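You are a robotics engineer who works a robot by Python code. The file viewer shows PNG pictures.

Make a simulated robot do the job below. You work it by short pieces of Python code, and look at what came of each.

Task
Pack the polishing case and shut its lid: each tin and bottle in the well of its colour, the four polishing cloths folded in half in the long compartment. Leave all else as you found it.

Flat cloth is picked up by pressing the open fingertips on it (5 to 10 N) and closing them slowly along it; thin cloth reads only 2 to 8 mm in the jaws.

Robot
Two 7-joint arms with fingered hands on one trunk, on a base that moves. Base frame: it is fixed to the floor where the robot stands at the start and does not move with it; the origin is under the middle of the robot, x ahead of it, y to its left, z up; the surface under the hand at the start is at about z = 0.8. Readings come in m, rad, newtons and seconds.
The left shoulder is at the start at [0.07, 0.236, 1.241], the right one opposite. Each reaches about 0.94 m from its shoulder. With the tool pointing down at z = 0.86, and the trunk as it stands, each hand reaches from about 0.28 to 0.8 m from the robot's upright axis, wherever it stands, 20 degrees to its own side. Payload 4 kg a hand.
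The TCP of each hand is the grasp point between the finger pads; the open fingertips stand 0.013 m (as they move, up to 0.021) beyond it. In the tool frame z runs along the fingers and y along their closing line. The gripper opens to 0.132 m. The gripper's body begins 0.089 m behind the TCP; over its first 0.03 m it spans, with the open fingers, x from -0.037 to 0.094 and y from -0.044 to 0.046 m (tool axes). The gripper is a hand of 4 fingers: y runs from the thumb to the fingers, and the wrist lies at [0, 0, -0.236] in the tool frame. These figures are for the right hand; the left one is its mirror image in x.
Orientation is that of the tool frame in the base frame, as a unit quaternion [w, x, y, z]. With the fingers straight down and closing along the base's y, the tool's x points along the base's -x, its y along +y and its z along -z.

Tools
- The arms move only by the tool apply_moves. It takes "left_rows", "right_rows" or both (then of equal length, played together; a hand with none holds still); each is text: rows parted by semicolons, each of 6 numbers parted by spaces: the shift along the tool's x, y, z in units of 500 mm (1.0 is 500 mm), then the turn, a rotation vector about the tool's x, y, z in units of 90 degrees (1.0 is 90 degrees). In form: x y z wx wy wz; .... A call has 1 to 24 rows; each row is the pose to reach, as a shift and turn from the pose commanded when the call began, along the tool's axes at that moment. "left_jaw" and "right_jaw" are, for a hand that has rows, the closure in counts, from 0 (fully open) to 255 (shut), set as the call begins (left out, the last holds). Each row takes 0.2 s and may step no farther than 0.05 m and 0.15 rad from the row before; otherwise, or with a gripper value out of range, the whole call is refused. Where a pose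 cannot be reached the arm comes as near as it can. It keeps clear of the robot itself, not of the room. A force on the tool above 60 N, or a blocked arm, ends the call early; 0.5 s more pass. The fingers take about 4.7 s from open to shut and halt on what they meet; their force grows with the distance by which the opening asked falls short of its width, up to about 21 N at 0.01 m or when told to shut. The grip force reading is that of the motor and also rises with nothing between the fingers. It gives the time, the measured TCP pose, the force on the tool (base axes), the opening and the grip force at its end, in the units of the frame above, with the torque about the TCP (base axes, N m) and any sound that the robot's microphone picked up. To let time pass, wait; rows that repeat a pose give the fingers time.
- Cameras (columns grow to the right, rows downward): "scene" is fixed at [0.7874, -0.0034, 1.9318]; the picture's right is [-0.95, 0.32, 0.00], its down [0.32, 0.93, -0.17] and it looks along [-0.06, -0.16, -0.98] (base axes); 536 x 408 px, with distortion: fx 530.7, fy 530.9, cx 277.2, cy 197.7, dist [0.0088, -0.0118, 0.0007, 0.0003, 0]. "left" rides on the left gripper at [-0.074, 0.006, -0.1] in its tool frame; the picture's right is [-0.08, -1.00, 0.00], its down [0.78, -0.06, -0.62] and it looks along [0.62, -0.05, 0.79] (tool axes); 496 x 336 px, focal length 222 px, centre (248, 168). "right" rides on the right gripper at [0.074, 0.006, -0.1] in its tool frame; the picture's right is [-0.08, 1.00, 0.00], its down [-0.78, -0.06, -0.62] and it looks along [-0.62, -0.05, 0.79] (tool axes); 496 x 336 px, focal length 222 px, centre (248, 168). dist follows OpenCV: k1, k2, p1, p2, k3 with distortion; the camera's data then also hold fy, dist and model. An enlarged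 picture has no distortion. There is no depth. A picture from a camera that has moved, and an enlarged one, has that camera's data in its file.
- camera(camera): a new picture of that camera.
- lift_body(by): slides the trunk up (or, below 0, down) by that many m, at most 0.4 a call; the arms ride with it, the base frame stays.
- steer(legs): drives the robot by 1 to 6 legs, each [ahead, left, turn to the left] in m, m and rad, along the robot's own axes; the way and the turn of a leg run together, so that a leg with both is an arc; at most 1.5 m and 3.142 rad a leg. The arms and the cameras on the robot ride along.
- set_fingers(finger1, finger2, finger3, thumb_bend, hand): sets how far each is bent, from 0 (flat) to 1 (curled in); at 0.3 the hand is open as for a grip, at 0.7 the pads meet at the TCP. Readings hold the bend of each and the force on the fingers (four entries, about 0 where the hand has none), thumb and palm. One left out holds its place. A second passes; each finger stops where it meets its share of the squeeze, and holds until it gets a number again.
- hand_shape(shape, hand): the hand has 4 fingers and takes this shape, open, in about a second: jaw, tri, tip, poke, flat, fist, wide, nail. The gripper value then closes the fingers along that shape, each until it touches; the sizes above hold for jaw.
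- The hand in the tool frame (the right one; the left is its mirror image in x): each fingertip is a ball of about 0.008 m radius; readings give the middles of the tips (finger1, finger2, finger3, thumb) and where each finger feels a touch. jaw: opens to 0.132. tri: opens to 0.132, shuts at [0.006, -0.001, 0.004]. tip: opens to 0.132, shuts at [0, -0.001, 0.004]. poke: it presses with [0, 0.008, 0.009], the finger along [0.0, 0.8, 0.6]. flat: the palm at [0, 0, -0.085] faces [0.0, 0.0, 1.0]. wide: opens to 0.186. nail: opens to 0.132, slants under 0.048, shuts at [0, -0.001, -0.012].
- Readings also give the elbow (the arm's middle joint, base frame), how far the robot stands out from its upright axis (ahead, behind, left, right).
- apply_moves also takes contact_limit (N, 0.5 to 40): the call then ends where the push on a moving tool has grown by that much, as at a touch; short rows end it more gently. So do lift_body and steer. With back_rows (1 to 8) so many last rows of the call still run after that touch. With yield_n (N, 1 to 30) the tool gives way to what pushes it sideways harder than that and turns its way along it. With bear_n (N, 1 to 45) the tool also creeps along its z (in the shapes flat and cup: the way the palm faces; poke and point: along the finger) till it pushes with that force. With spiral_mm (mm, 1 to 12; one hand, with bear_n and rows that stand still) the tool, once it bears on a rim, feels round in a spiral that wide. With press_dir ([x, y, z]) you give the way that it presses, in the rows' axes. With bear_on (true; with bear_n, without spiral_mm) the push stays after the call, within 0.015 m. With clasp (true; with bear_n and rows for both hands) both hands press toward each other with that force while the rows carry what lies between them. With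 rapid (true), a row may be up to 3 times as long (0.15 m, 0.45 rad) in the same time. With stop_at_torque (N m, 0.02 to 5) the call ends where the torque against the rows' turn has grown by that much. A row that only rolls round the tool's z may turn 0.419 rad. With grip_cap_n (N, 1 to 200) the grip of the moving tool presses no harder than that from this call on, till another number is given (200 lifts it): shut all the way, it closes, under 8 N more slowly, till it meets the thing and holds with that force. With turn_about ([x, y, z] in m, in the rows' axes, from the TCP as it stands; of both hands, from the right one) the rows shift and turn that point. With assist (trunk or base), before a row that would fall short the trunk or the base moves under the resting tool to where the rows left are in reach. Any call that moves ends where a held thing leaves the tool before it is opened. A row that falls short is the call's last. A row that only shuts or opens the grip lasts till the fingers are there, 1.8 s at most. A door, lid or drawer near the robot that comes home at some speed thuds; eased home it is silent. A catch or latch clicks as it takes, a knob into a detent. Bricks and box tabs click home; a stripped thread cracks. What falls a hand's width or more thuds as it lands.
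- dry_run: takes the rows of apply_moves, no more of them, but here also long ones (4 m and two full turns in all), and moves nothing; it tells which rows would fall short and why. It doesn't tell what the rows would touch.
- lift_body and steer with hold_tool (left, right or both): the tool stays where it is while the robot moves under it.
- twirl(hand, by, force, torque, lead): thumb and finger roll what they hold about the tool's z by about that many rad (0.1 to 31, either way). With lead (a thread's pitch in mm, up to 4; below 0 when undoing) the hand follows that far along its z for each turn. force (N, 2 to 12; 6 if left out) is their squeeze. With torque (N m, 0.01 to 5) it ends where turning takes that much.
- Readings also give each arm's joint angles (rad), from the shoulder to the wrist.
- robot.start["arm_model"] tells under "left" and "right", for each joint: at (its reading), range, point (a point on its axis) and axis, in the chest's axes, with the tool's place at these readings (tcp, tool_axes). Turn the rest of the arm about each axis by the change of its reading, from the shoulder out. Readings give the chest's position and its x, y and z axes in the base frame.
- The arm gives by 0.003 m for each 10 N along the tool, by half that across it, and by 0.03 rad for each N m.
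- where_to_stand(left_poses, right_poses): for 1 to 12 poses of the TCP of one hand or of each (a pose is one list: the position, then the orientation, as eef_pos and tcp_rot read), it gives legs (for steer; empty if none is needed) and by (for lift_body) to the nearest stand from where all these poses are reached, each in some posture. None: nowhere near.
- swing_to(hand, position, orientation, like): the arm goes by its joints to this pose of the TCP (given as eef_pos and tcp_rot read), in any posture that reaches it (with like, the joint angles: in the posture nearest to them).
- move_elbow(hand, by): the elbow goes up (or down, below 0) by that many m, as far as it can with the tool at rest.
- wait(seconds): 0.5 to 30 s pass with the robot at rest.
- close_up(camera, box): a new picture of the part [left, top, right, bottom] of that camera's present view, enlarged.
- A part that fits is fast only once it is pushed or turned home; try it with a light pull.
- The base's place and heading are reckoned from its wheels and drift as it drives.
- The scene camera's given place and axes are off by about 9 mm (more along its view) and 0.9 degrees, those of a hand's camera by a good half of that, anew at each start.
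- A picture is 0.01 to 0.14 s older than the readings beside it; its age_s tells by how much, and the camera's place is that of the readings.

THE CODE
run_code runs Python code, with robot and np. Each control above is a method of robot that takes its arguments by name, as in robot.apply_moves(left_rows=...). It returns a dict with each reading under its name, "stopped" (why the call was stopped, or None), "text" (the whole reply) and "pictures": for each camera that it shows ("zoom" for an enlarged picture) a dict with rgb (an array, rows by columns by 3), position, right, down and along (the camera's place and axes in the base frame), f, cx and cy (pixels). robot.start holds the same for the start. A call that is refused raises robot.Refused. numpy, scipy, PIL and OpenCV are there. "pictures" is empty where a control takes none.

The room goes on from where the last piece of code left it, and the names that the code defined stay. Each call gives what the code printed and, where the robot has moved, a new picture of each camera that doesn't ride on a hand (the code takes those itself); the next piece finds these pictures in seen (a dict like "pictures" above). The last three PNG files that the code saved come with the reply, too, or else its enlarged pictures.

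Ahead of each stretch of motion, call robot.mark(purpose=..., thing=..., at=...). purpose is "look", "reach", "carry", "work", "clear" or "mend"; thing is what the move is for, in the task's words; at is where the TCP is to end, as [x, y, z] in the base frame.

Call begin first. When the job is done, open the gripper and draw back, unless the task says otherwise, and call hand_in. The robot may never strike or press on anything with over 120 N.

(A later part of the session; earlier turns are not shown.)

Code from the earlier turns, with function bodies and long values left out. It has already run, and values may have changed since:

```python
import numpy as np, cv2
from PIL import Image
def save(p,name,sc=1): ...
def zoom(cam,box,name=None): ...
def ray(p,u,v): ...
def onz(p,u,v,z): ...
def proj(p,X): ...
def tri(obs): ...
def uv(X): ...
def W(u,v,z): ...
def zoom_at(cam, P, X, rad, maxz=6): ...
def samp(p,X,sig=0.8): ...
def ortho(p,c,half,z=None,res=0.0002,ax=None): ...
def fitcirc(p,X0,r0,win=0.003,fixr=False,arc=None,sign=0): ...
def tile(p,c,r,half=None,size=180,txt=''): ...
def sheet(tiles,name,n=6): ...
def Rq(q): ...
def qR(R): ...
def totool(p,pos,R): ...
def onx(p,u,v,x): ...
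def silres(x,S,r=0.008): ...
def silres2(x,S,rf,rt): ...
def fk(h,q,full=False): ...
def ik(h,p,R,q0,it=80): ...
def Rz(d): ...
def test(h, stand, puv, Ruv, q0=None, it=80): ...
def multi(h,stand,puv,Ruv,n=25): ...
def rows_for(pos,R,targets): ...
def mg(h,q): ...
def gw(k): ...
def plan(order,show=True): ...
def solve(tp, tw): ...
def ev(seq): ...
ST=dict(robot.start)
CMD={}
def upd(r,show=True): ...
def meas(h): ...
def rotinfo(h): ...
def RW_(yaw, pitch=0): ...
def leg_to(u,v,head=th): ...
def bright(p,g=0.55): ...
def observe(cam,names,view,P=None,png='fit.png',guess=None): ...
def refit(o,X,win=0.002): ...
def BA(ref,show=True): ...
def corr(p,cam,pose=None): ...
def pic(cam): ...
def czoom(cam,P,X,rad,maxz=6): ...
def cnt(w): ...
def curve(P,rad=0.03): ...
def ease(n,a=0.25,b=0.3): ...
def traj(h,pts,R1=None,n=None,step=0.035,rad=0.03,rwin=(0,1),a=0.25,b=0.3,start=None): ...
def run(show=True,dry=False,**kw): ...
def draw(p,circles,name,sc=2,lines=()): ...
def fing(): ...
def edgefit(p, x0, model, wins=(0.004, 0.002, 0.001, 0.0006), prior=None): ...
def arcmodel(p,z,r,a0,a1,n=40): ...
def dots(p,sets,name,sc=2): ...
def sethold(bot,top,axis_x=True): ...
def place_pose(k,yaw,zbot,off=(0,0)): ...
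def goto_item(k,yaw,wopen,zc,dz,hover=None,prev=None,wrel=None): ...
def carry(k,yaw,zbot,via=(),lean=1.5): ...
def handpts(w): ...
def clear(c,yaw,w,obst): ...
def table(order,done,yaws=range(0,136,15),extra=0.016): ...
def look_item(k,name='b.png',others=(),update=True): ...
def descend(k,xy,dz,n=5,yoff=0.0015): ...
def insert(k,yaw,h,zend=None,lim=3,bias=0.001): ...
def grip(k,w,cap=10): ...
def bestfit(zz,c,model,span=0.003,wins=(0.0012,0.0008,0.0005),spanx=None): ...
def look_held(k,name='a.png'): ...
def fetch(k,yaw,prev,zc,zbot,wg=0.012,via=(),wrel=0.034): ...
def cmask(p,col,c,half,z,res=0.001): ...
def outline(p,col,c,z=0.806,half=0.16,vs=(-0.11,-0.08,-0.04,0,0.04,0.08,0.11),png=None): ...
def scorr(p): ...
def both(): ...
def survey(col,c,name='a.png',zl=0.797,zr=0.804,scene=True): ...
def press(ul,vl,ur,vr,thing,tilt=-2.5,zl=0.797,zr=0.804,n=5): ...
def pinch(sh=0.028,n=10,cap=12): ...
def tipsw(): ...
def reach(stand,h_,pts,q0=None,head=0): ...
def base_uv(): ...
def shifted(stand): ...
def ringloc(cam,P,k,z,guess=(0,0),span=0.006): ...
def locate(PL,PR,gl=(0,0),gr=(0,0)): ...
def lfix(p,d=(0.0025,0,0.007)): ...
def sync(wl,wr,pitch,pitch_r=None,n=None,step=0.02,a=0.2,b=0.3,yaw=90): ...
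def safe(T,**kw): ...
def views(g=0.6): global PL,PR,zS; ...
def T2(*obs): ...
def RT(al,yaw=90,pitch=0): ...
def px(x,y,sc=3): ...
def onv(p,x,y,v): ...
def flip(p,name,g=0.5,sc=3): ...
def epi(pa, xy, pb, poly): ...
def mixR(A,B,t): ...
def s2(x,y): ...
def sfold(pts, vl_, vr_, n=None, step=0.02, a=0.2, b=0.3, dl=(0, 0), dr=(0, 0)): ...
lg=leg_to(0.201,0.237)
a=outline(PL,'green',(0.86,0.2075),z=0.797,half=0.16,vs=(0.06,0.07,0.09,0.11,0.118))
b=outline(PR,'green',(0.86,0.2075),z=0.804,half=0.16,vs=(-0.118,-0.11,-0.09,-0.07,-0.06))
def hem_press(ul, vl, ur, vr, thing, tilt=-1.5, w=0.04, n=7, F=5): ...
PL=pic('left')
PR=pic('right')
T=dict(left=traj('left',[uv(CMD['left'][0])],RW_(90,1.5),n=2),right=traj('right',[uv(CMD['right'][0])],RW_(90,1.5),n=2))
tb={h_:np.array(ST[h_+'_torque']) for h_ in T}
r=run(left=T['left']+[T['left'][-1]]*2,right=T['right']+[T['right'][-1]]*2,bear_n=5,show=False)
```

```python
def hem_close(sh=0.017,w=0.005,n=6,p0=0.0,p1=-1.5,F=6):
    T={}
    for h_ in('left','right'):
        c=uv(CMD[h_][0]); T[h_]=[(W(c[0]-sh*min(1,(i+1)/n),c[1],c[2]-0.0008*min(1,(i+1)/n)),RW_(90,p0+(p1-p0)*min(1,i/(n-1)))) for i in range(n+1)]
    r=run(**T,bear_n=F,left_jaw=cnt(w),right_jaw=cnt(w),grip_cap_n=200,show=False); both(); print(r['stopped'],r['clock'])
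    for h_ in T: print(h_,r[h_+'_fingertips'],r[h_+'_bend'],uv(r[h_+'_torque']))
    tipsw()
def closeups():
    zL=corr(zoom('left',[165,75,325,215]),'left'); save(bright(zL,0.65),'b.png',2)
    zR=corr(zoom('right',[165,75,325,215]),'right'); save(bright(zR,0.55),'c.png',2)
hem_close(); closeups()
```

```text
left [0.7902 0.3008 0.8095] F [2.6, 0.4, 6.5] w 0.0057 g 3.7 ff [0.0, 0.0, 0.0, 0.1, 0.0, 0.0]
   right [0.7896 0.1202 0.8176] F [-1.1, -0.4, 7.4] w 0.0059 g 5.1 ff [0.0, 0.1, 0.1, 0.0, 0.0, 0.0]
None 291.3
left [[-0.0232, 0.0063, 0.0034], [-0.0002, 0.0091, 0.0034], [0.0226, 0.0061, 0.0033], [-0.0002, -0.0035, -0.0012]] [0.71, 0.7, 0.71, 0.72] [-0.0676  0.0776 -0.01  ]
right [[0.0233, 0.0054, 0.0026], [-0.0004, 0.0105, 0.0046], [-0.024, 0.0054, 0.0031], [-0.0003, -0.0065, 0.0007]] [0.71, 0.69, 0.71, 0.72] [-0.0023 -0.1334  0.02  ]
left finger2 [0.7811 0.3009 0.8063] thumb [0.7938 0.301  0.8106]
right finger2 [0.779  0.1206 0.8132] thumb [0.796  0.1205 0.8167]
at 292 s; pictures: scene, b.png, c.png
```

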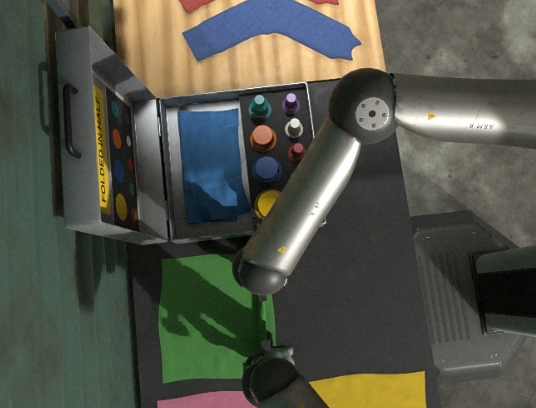

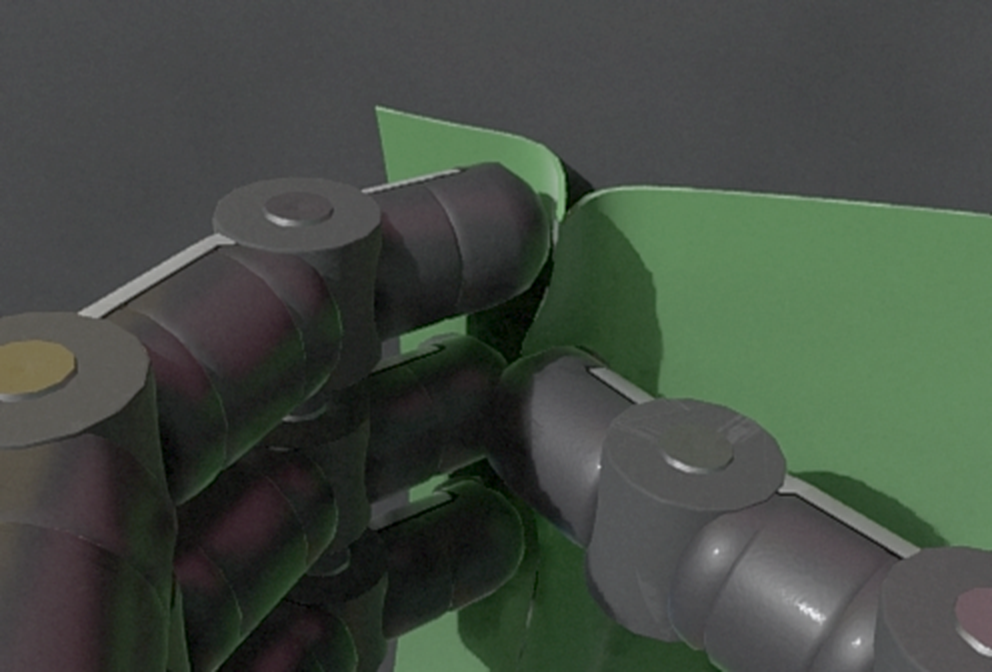

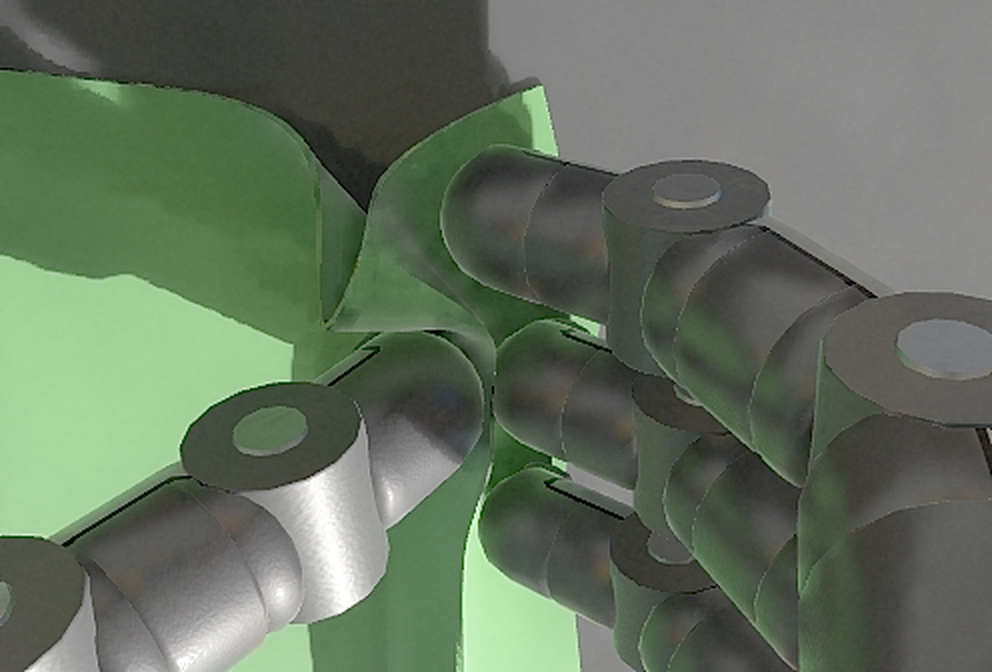

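```python
PL=pic('left'); PR=pic('right')
a=zoom('left',[205,110,290,200]); b=zoom('right',[205,110,290,200])
c=zoom_at('right',PR['raw'],meas('left')[0],0.03); d=zoom_at('left',PL['raw'],meas('right')[0],0.03)
Image.fromarray(cv2.resize(np.vstack([np.hstack([bright(a,0.4)['rgb'],bright(b,0.5)['rgb']]),np.hstack([bright(c,0.45)['rgb'],bright(d,0.45)['rgb']])]),None,fx=1.5,fy=1.5,interpolation=cv2.INTER_CUBIC)).save('a.png')
zS=scorr(zoom('scene',[225,250,300,385])); save(bright(zS,0.5),'b.png',2)
```

```text
at 292 s; pictures: a.png, b.png
```

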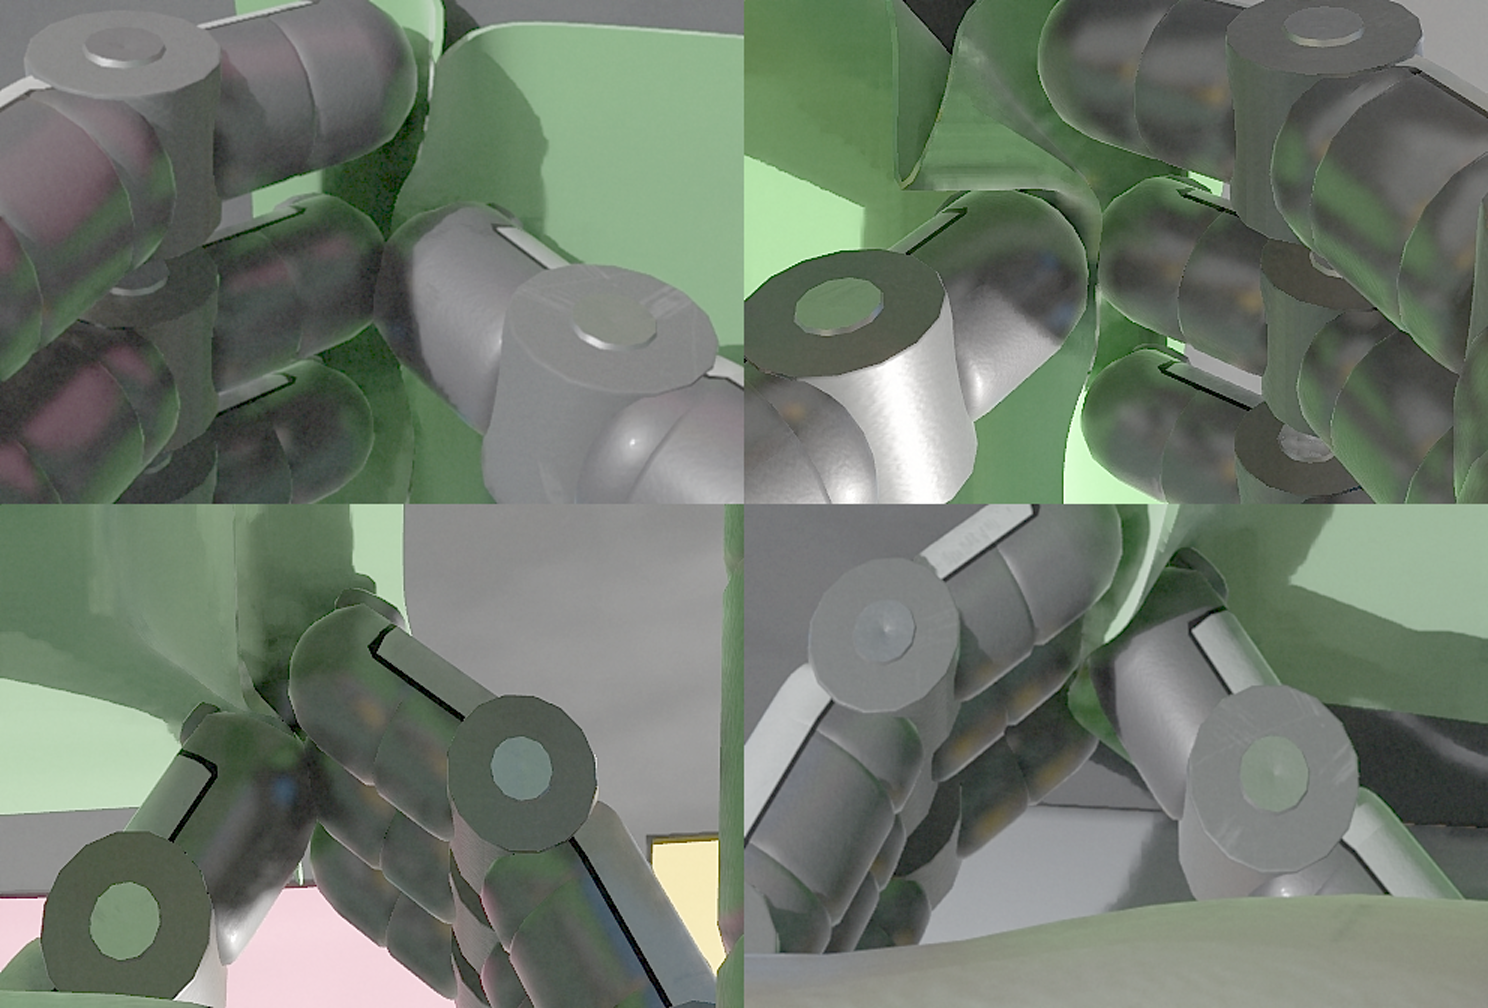

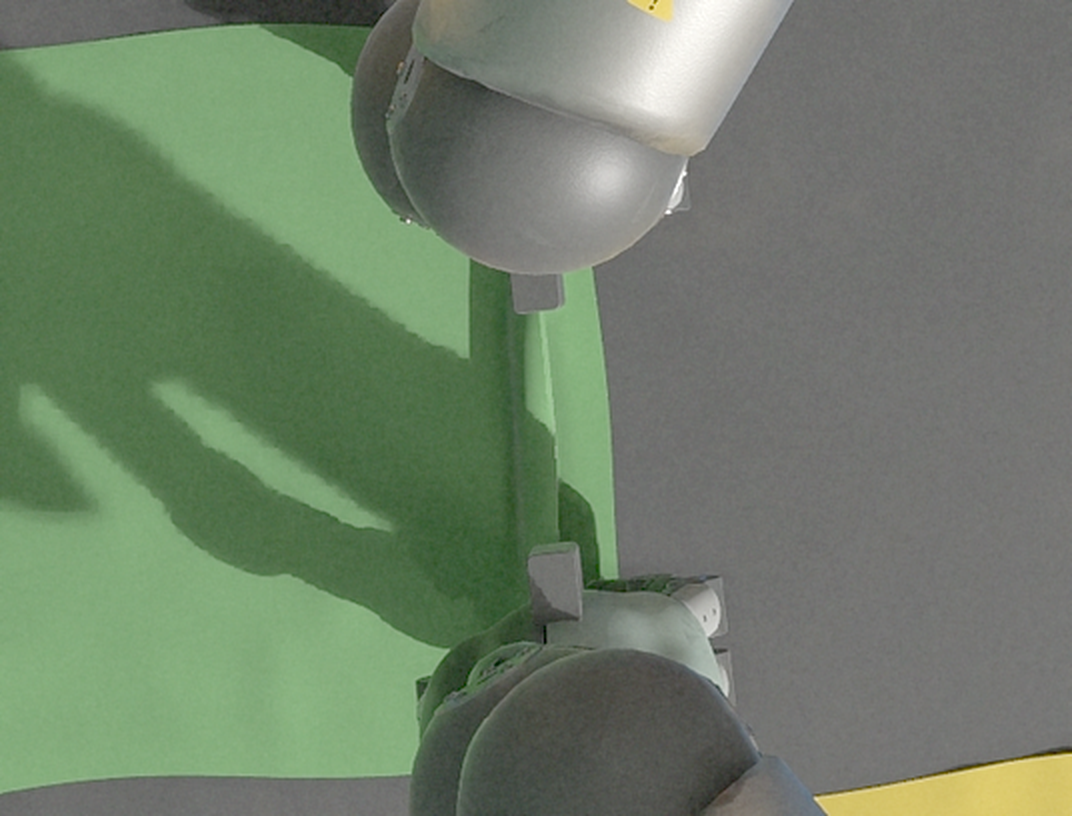

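```python
p=scorr(zoom('scene',[135,240,300,400])); im=outline(p,'green',(0.905,0.2025),vs=(-0.11,-0.09,-0.07,-0.04,0,0.04,0.07,0.09,0.11),png='a.png')
```

```text
v=0.092 u 0.8520..1.0010 mid 0.9265 len 0.149
  v=0.112 u 0.8550..1.0030 mid 0.9290 len 0.148
  v=0.132 u 0.8480..1.0060 mid 0.9270 len 0.158
  v=0.162 u 0.8160..1.0130 mid 0.9145 len 0.197
  v=0.202 u 0.7770..1.0190 mid 0.8980 len 0.242
  v=0.242 u 0.7790..1.0170 mid 0.8980 len 0.238
  v=0.272 u 0.7810..1.0170 mid 0.8990 len 0.236
  v=0.292 u 0.8020..1.0170 mid 0.9095 len 0.215
  v=0.312 u 0.8470..1.0180 mid 0.9325 len 0.171
  u=0.825 v 0.1545..0.2925 mid 0.2235
  u=0.905 v 0.0705..0.3235 mid 0.1970
  u=0.985 v 0.0705..0.3175 mid 0.1940
at 292 s; pictures: a.png
```

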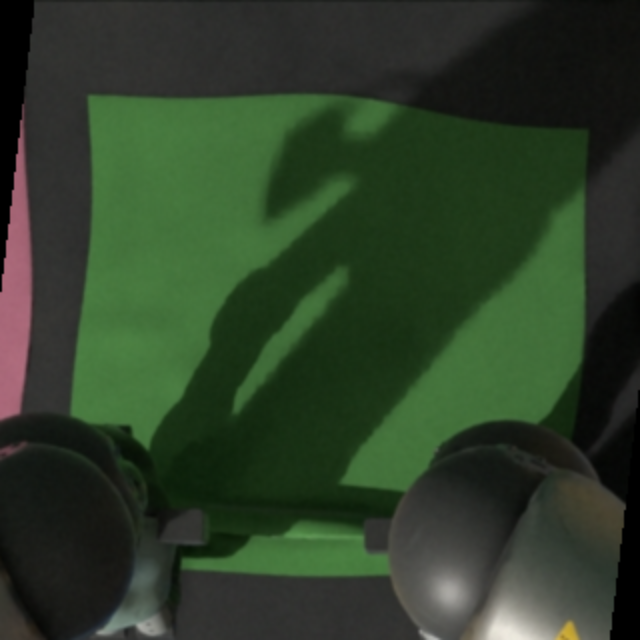

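```python
robot.mark(purpose='mend',thing='green polishing cloth',at=list(W(0.79,0.3,0.81)))
v_=0.3005
T=[(W(0.7915,v_,0.8125),RW_(90,5)),(W(0.794,v_,0.8145),RW_(90,10)),(W(0.798,v_,0.815),RW_(90,10)),(W(0.7985,v_,0.8138),RW_(90,4)),(W(0.799,v_,0.8115),RW_(90,-3))]
r=run(left=T,left_jaw=cnt(0.02),show=False); both(); tipsw()
r=run(left=[CMD['left']]*2,bear_n=6,show=False); both(); print(uv(r['left_torque']),r['left_fingertips']); tipsw()
closeups()
```

```text
left [0.7984 0.3007 0.8117] F [1.7, 0.2, 4.5] w 0.0221 g 5.0 ff [0.0, 0.0, 0.0, 0.0, 3.6, 0.1]
   right [0.7886 0.1204 0.818 ] F [-2.8, -0.9, 9.0] w 0.0041 g 0.6 ff [0.1, 0.1, 0.1, 0.0, 0.0, 0.0]
left finger2 [0.7771 0.3004 0.807 ] thumb [0.818  0.3009 0.8084]
right finger2 [0.7789 0.1206 0.8126] thumb [0.7962 0.1204 0.8153]
   left [0.7992 0.3005 0.8115] F [-0.2, 0.8, 0.8] w 0.0215 g 0.1 ff [0.1, 0.0, 0.0, 0.0, 0.0, 0.0]
   right [0.7886 0.1204 0.819 ] F [-1.8, 0.4, 3.0] w 0.0036 g 0.5 ff [0.0, 0.0, 0.0, 0.0, 0.1, 0.0]
[-0.0803 -0.0069  0.    ] [[-0.0235, 0.0183, 0.0049], [0.0, 0.0179, 0.0063], [0.023, 0.0177, 0.0039], [-0.0001, -0.0197, 0.0024]]
left finger2 [0.781  0.3005 0.806 ] thumb [0.8188 0.3007 0.8082]
right finger2 [0.7789 0.1206 0.8136] thumb [0.7974 0.1202 0.8163]
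at 294 s; pictures: scene, b.png, c.png
```

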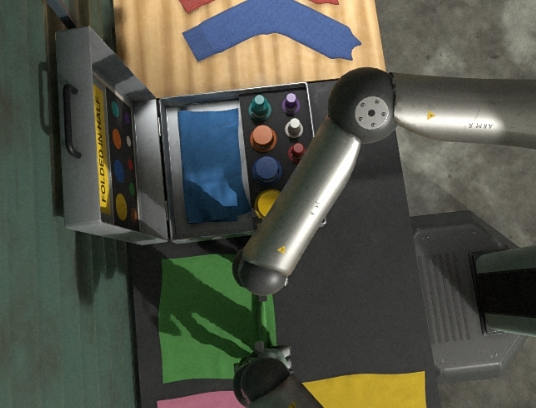

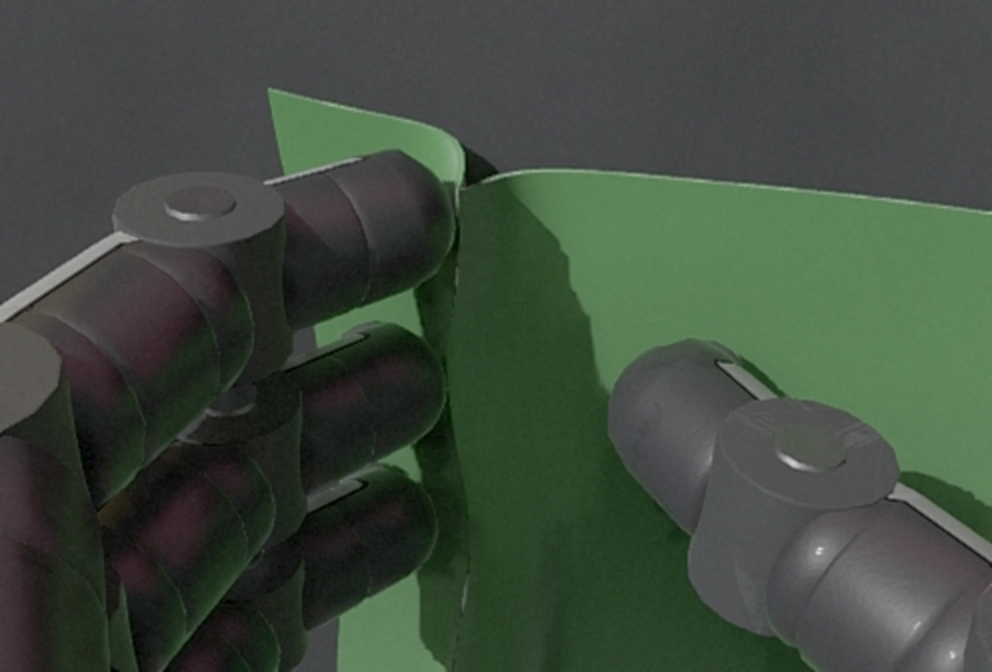

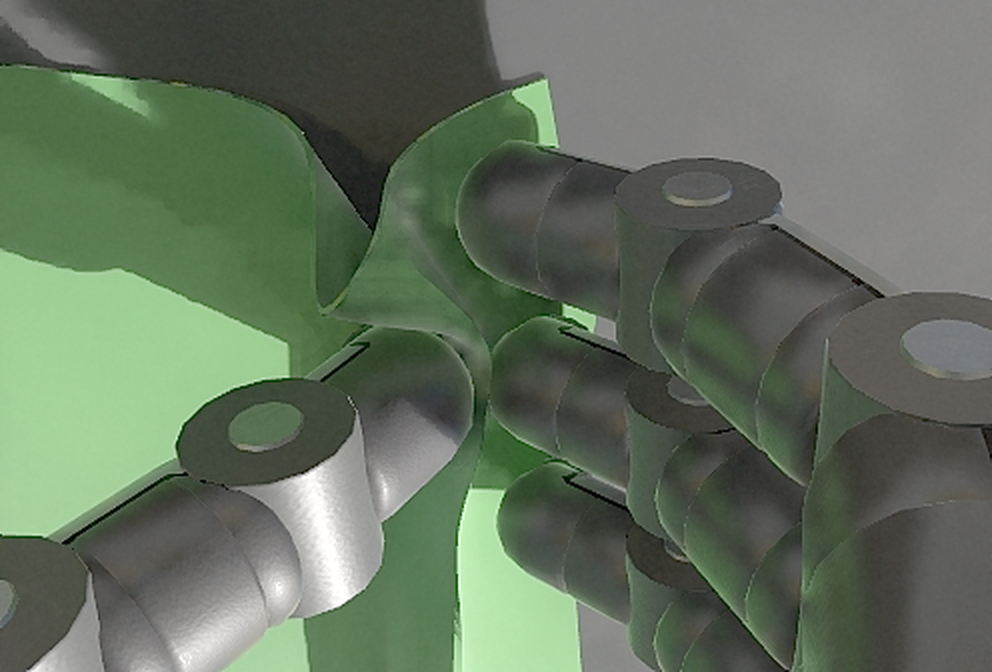

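```python
c=uv(CMD['left'][0]); R_=RW_(90,-3.5)
r=run(left=[(W(c[0],c[1],c[2]-0.0012),R_)]*3,bear_n=6,show=False); both(); print(uv(r['left_torque']),r['left_fingertips'])
c=uv(CMD['left'][0])
T=[(W(c[0]-0.009*min(1,(i+1)/4),c[1],c[2]-0.0008*min(1,(i+1)/4)),R_) for i in range(5)]
r=run(left=T,bear_n=6,left_jaw=cnt(0.004),show=False); both(); print(r['stopped'],r['left_fingertips']); tipsw()
closeups()
```

```text
left [0.8009 0.3004 0.8112] F [1.0, 1.3, 7.6] w 0.0208 g 0.1 ff [0.1, 0.0, 0.0, 0.1, 3.4, 0.0]
   right [0.7884 0.1203 0.8192] F [-2.0, 0.5, 2.6] w 0.0034 g 0.1 ff [0.0, 0.0, 0.0, 0.1, 0.0, 0.0]
[-0.0317 -0.1396  0.02  ] [[-0.0235, 0.0183, 0.0049], [0.0005, 0.0185, 0.0047], [0.023, 0.0177, 0.0039], [-0.0004, -0.0177, 0.0028]]
   left [0.7913 0.3    0.8102] F [1.5, -0.1, 2.5] w 0.0045 g 5.5 ff [0.1, 0.0, 0.1, 0.0, 0.0, 0.0]
   right [0.7887 0.1203 0.8191] F [-1.9, 0.6, 2.4] w 0.0033 g 0.2 ff [0.0, 0.0, 0.1, 0.0, 0.1, 0.0]
None [[-0.0228, 0.0044, 0.0031], [0.0004, 0.0087, 0.0038], [0.0232, 0.0039, 0.0026], [0.0001, -0.0063, -0.0002]]
left finger2 [0.7824 0.2995 0.8068] thumb [0.7976 0.2999 0.8101]
right finger2 [0.779  0.1205 0.8137] thumb [0.7976 0.1201 0.8164]
at 297 s; pictures: scene, b.png, c.png
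```

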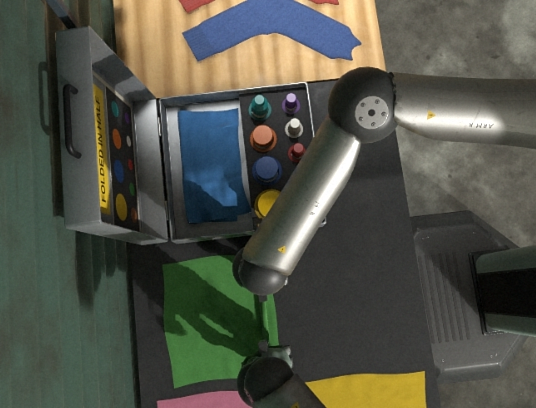

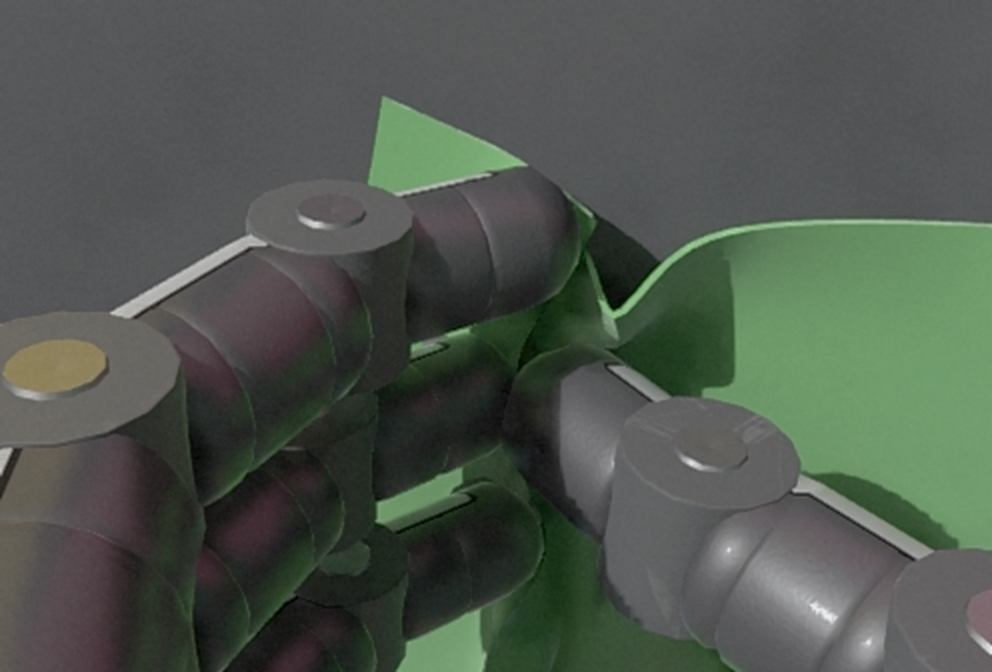

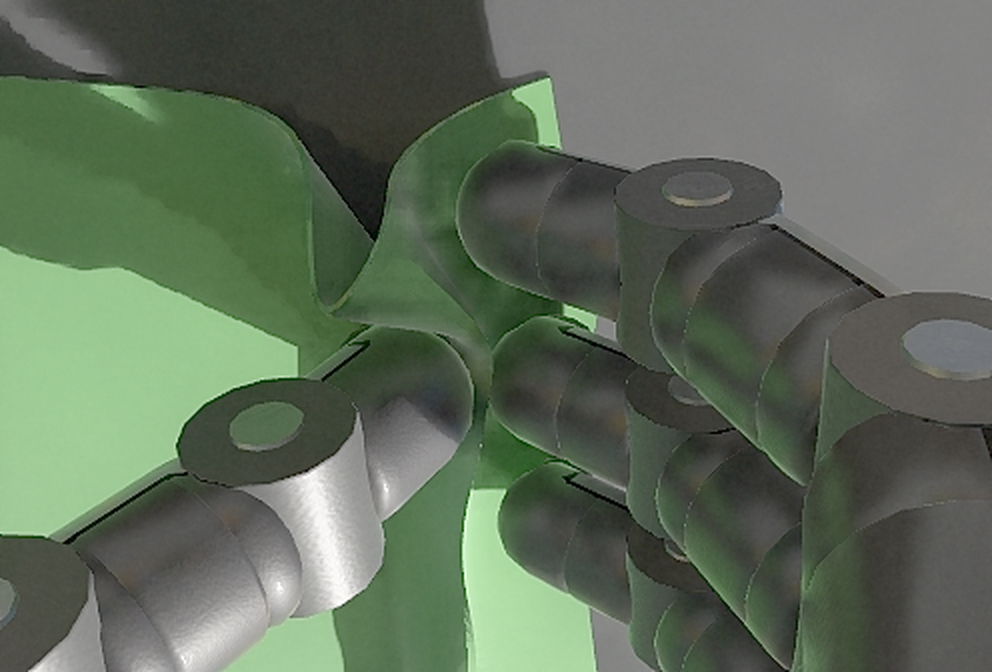

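```python
def pinchviews():
    global PL,PR
    PL=pic('left'); PR=pic('right')
    a=zoom('left',[205,110,290,200]); b=zoom('right',[205,110,290,200])
    c=zoom_at('right',PR['raw'],meas('left')[0],0.03); d=zoom_at('left',PL['raw'],meas('right')[0],0.03)
    Image.fromarray(cv2.resize(np.vstack([np.hstack([bright(a,0.4)['rgb'],bright(b,0.5)['rgb']]),np.hstack([bright(c,0.45)['rgb'],bright(d,0.45)['rgb']])]),None,fx=1.5,fy=1.5,interpolation=cv2.INTER_CUBIC)).save('a.png')
pinchviews()
p=scorr(zoom('scene',[135,240,300,400])); im=outline(p,'green',(0.905,0.2025),vs=(-0.11,-0.09,0,0.09,0.11),png='b.png')
```

```text
v=0.092 u 0.8520..1.0000 mid 0.9260 len 0.148
  v=0.112 u 0.8540..0.9990 mid 0.9265 len 0.145
  v=0.202 u 0.7740..1.0060 mid 0.8900 len 0.232
  v=0.292 u 0.8260..0.9980 mid 0.9120 len 0.172
  v=0.312 u 0.8570..0.9970 mid 0.9270 len 0.140
  u=0.825 v 0.1535..0.2915 mid 0.2225
  u=0.905 v 0.0745..0.3245 mid 0.1995
  u=0.985 v 0.0805..0.3305 mid 0.2055
at 297 s; pictures: a.png, b.png
```

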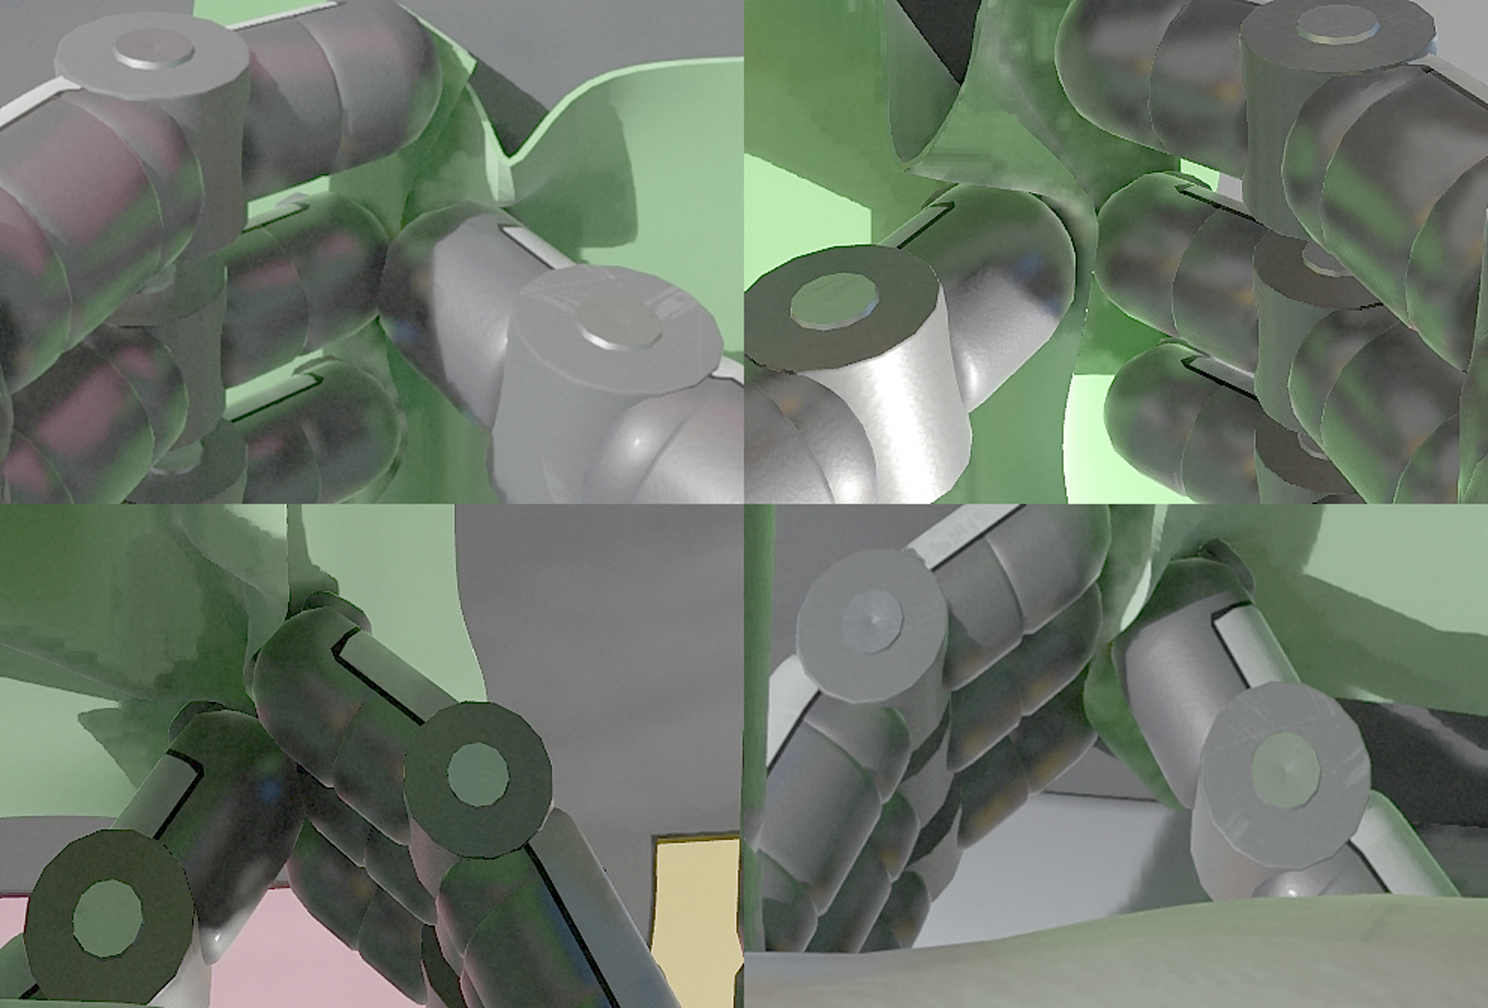

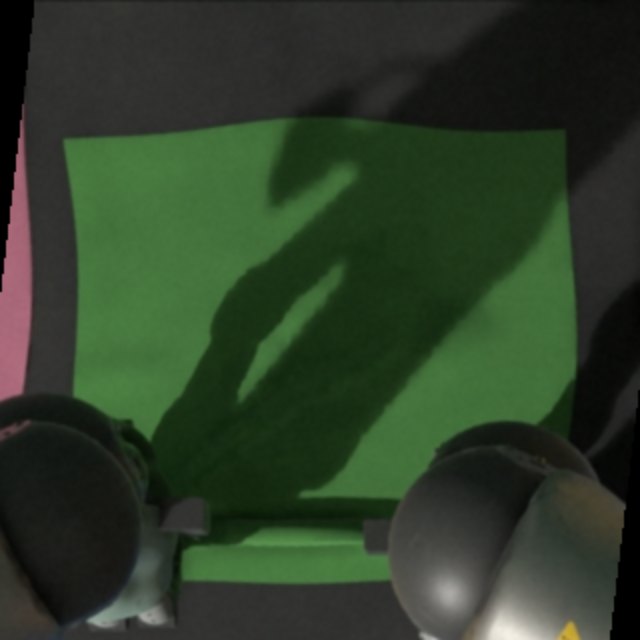

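```python
robot.mark(purpose='carry',thing='green polishing cloth',at=list(W(0.795,0.12,0.85)))
for h_ in('right','left'):
    r=upd(robot.set_fingers(finger1=0.69,finger2=0.76,finger3=0.69,thumb_bend=0.75,hand=h_),False); print(r[h_+'_bend'],r[h_+'_fingertips'],r['stopped'])
CMD['right']=(meas('right')[0],CMD['right'][1])
T=dict(left=traj('left',[(0.795,0.2985,0.843)],RW_(90,0),n=4),right=traj('right',[(0.795,0.119,0.85)],RW_(90,0),n=4))
safe(T); print(ST['left_fingertips'],ST['right_fingertips']); pinchviews()
save(bright(PL,0.7),'b.png',2); save(bright(PR,0.6),'c.png',2)
```

```text
[0.7, 0.7, 0.69, 0.7] [[0.0232, 0.0099, 0.0046], [0.0, 0.0087, 0.0043], [-0.0228, 0.0091, 0.0054], [0.0008, -0.0066, 0.0021]] None
[0.7, 0.71, 0.7, 0.71] [[-0.0227, 0.0087, 0.005], [-0.0002, 0.0063, 0.002], [0.0226, 0.0092, 0.0046], [-0.0004, -0.0058, 0.0019]] None
   left [0.7936 0.2992 0.8367] F [0.0, 0.3, -0.1] w 0.0132 g 0.1 ff [0.1, 0.1, 0.1, 0.0, 0.0, 0.0]
   right [0.794  0.1194 0.8445] F [-1.1, 0.4, 0.7] w 0.0133 g 0.1 ff [0.1, 0.0, 0.0, 0.1, 0.1, 0.0]
stopped in row 4 (left hand): the held thing left the tool; the commanded pose is now the measured one 299.7
[[-0.0223, 0.0101, 0.0051], [0.0004, 0.0064, 0.0017], [0.0226, 0.0092, 0.0046], [-0.0004, -0.0058, 0.0019]] [[0.0232, 0.0099, 0.0046], [0.0, 0.0087, 0.0043], [-0.0237, 0.0096, 0.0061], [0.0008, -0.0066, 0.0021]]
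at 300 s; pictures: scene, a.png, b.png, c.png
```

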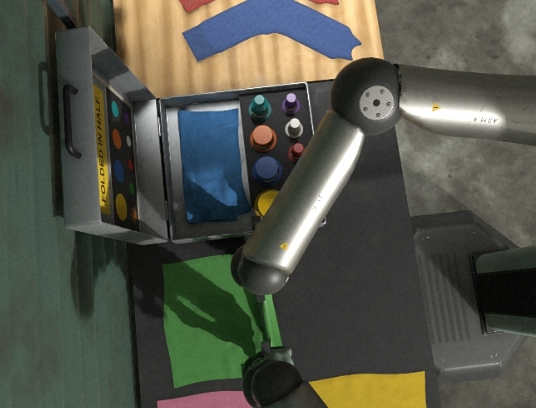

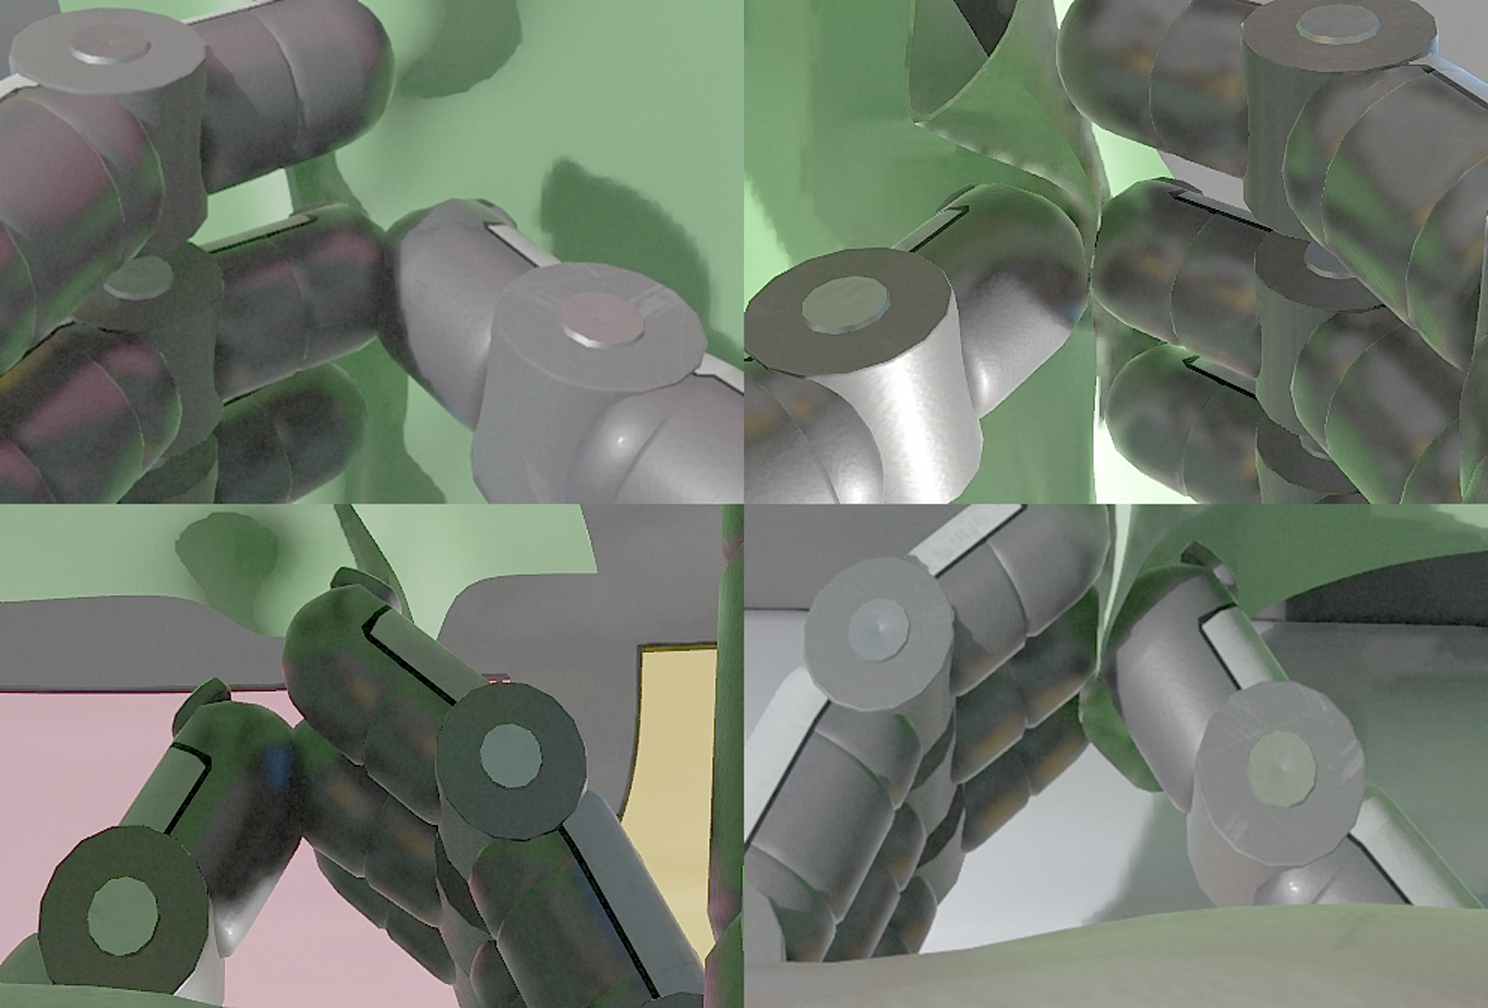

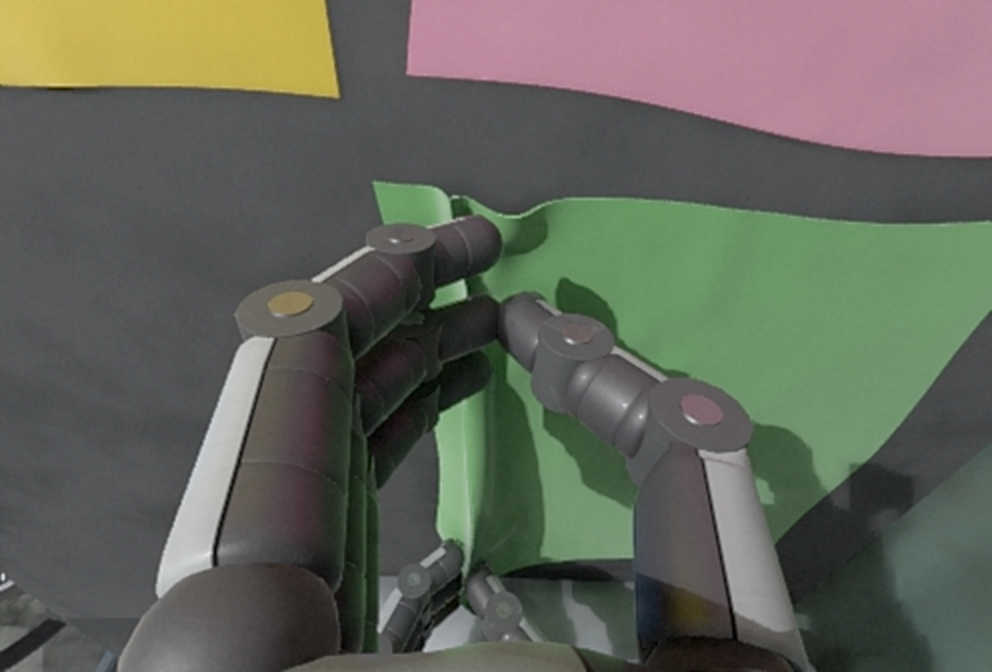

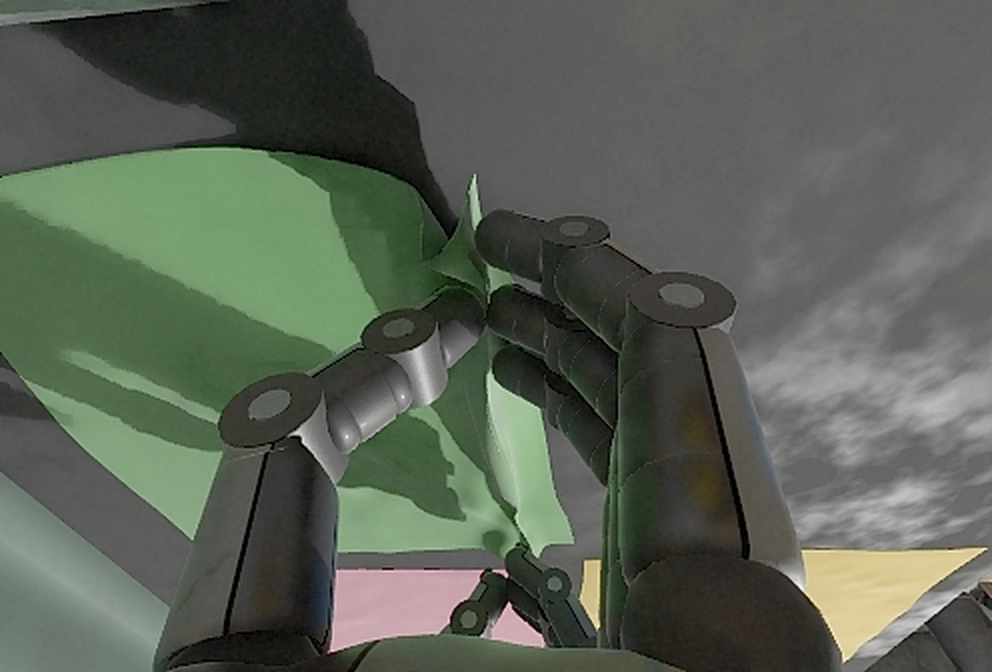

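```python
zL=corr(zoom('left',[170,70,320,220]),'left')
im=ortho(bright(zL,0.7),W(0.795,0.29,0.799),(0.06,0.06),res=0.00015)
for uu in np.arange(0.74,0.86,0.01): y=int((0.855-uu)/0.00015); cv2.line(im,(0,y),(25,y),(255,255,0),1); cv2.putText(im,f'{uu:.2f}',(28,y+4),0,0.45,(255,255,0),1)
Image.fromarray(im).save('a.png'); save(bright(zL,0.7),'b.png',2)
zR=corr(zoom('right',[200,200,310,300]),'right'); save(bright(zR,0.6),'c.png',2)
for xy in((373,182),(385,222),(437,440),(440,500)): print(uv(onz(PL,*s2(*xy),0.799)))
```

```text
[0.7511 0.3254 0.799 ]
[0.7538 0.3121 0.799 ]
[0.7708 0.1987 0.799 ]
[0.7724 0.1452 0.799 ]
at 300 s; pictures: a.png, b.png, c.png
```

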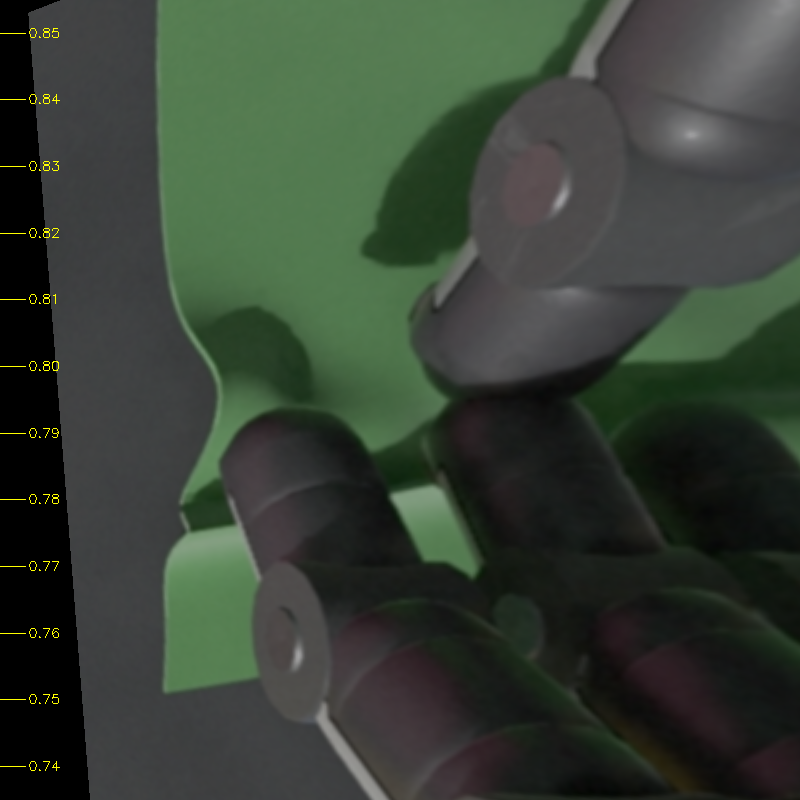

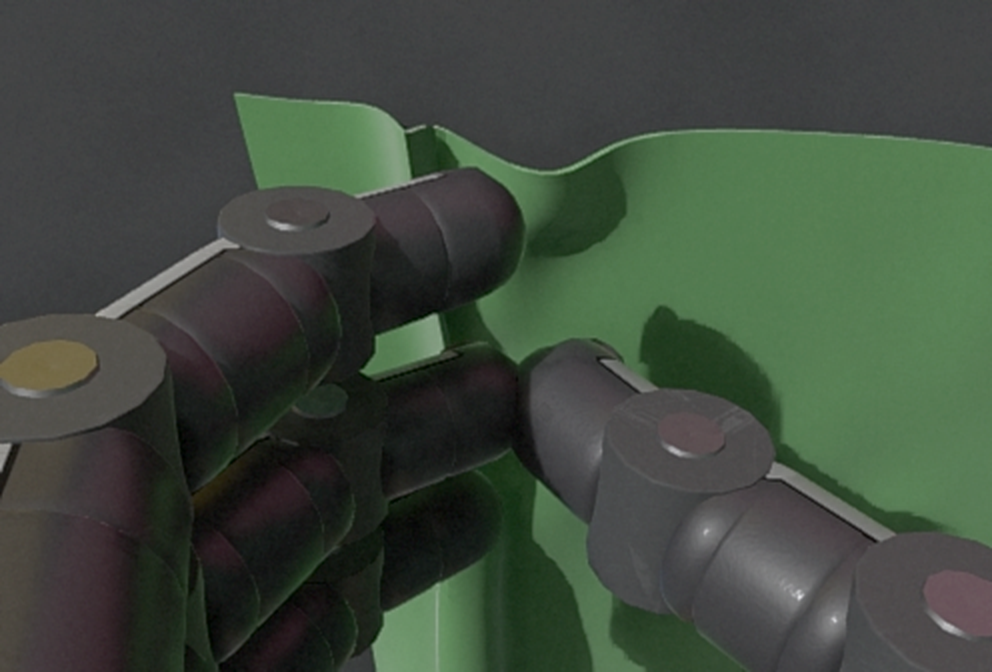

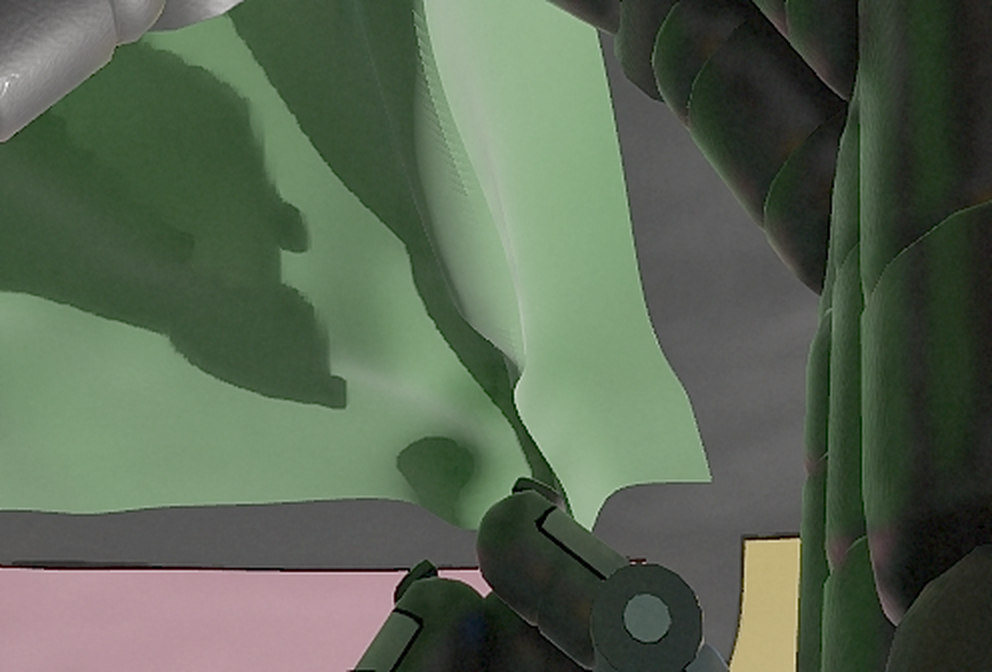

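```python
robot.mark(purpose='mend',thing='green polishing cloth',at=list(W(0.773,0.296,0.81)))
w=0.038; v_=0.294; u_=0.757+0.007+w/2+0.0075
T=traj('left',[(u_,v_,0.835),(u_,v_,0.813)],RW_(90,-0.4),n=6,a=0.5,rad=0.006)
r=run(left=T,left_jaw=cnt(w),show=False); t0=np.array(r['left_torque']); f0=np.array(r['left_ft_force']); both()
c=uv(CMD['left'][0])
r=run(left=[(W(c[0],c[1],0.8105),CMD['left'][1])]*4,bear_n=9,show=False); both(); print('dF',uv(r['left_ft_force']-f0),'dT',uv(r['left_torque']-t0),r['left_fingertips']); tipsw()
closeups()
```

```text
left [0.7907 0.2941 0.8134] F [0.3, 0.0, 0.1] w 0.0377 g 0.0 ff [0.0, 0.0, 0.1, 0.0, 0.0, 0.1]
   right [0.794  0.1194 0.8444] F [-0.8, 0.3, 0.6] w 0.0133 g 0.1 ff [0.0, 0.0, 0.1, 0.1, 0.0, 0.0]
   left [0.7911 0.2938 0.8113] F [-0.5, 1.4, 8.8] w 0.0385 g 0.0 ff [0.0, 0.0, 0.0, 0.1, 0.0, 0.0]
   right [0.7935 0.1195 0.8442] F [-0.9, 0.4, 0.6] w 0.0133 g 0.1 ff [0.0, 0.0, 0.0, 0.0, 0.0, 0.0]
dF [-1.0736  1.2031  8.7   ] dT [ 0.0989  0.2562 -0.02  ] [[-0.0235, 0.027, 0.0055], [0.0, 0.027, 0.0054], [0.0233, 0.0273, 0.0047], [-0.0012, -0.0282, 0.003]]
left finger2 [0.7641 0.2936 0.806 ] thumb [0.8193 0.2951 0.8082]
right finger2 [0.7848 0.1195 0.8399] thumb [0.8001 0.1187 0.8421]
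at 302 s; pictures: scene, b.png, c.png
```

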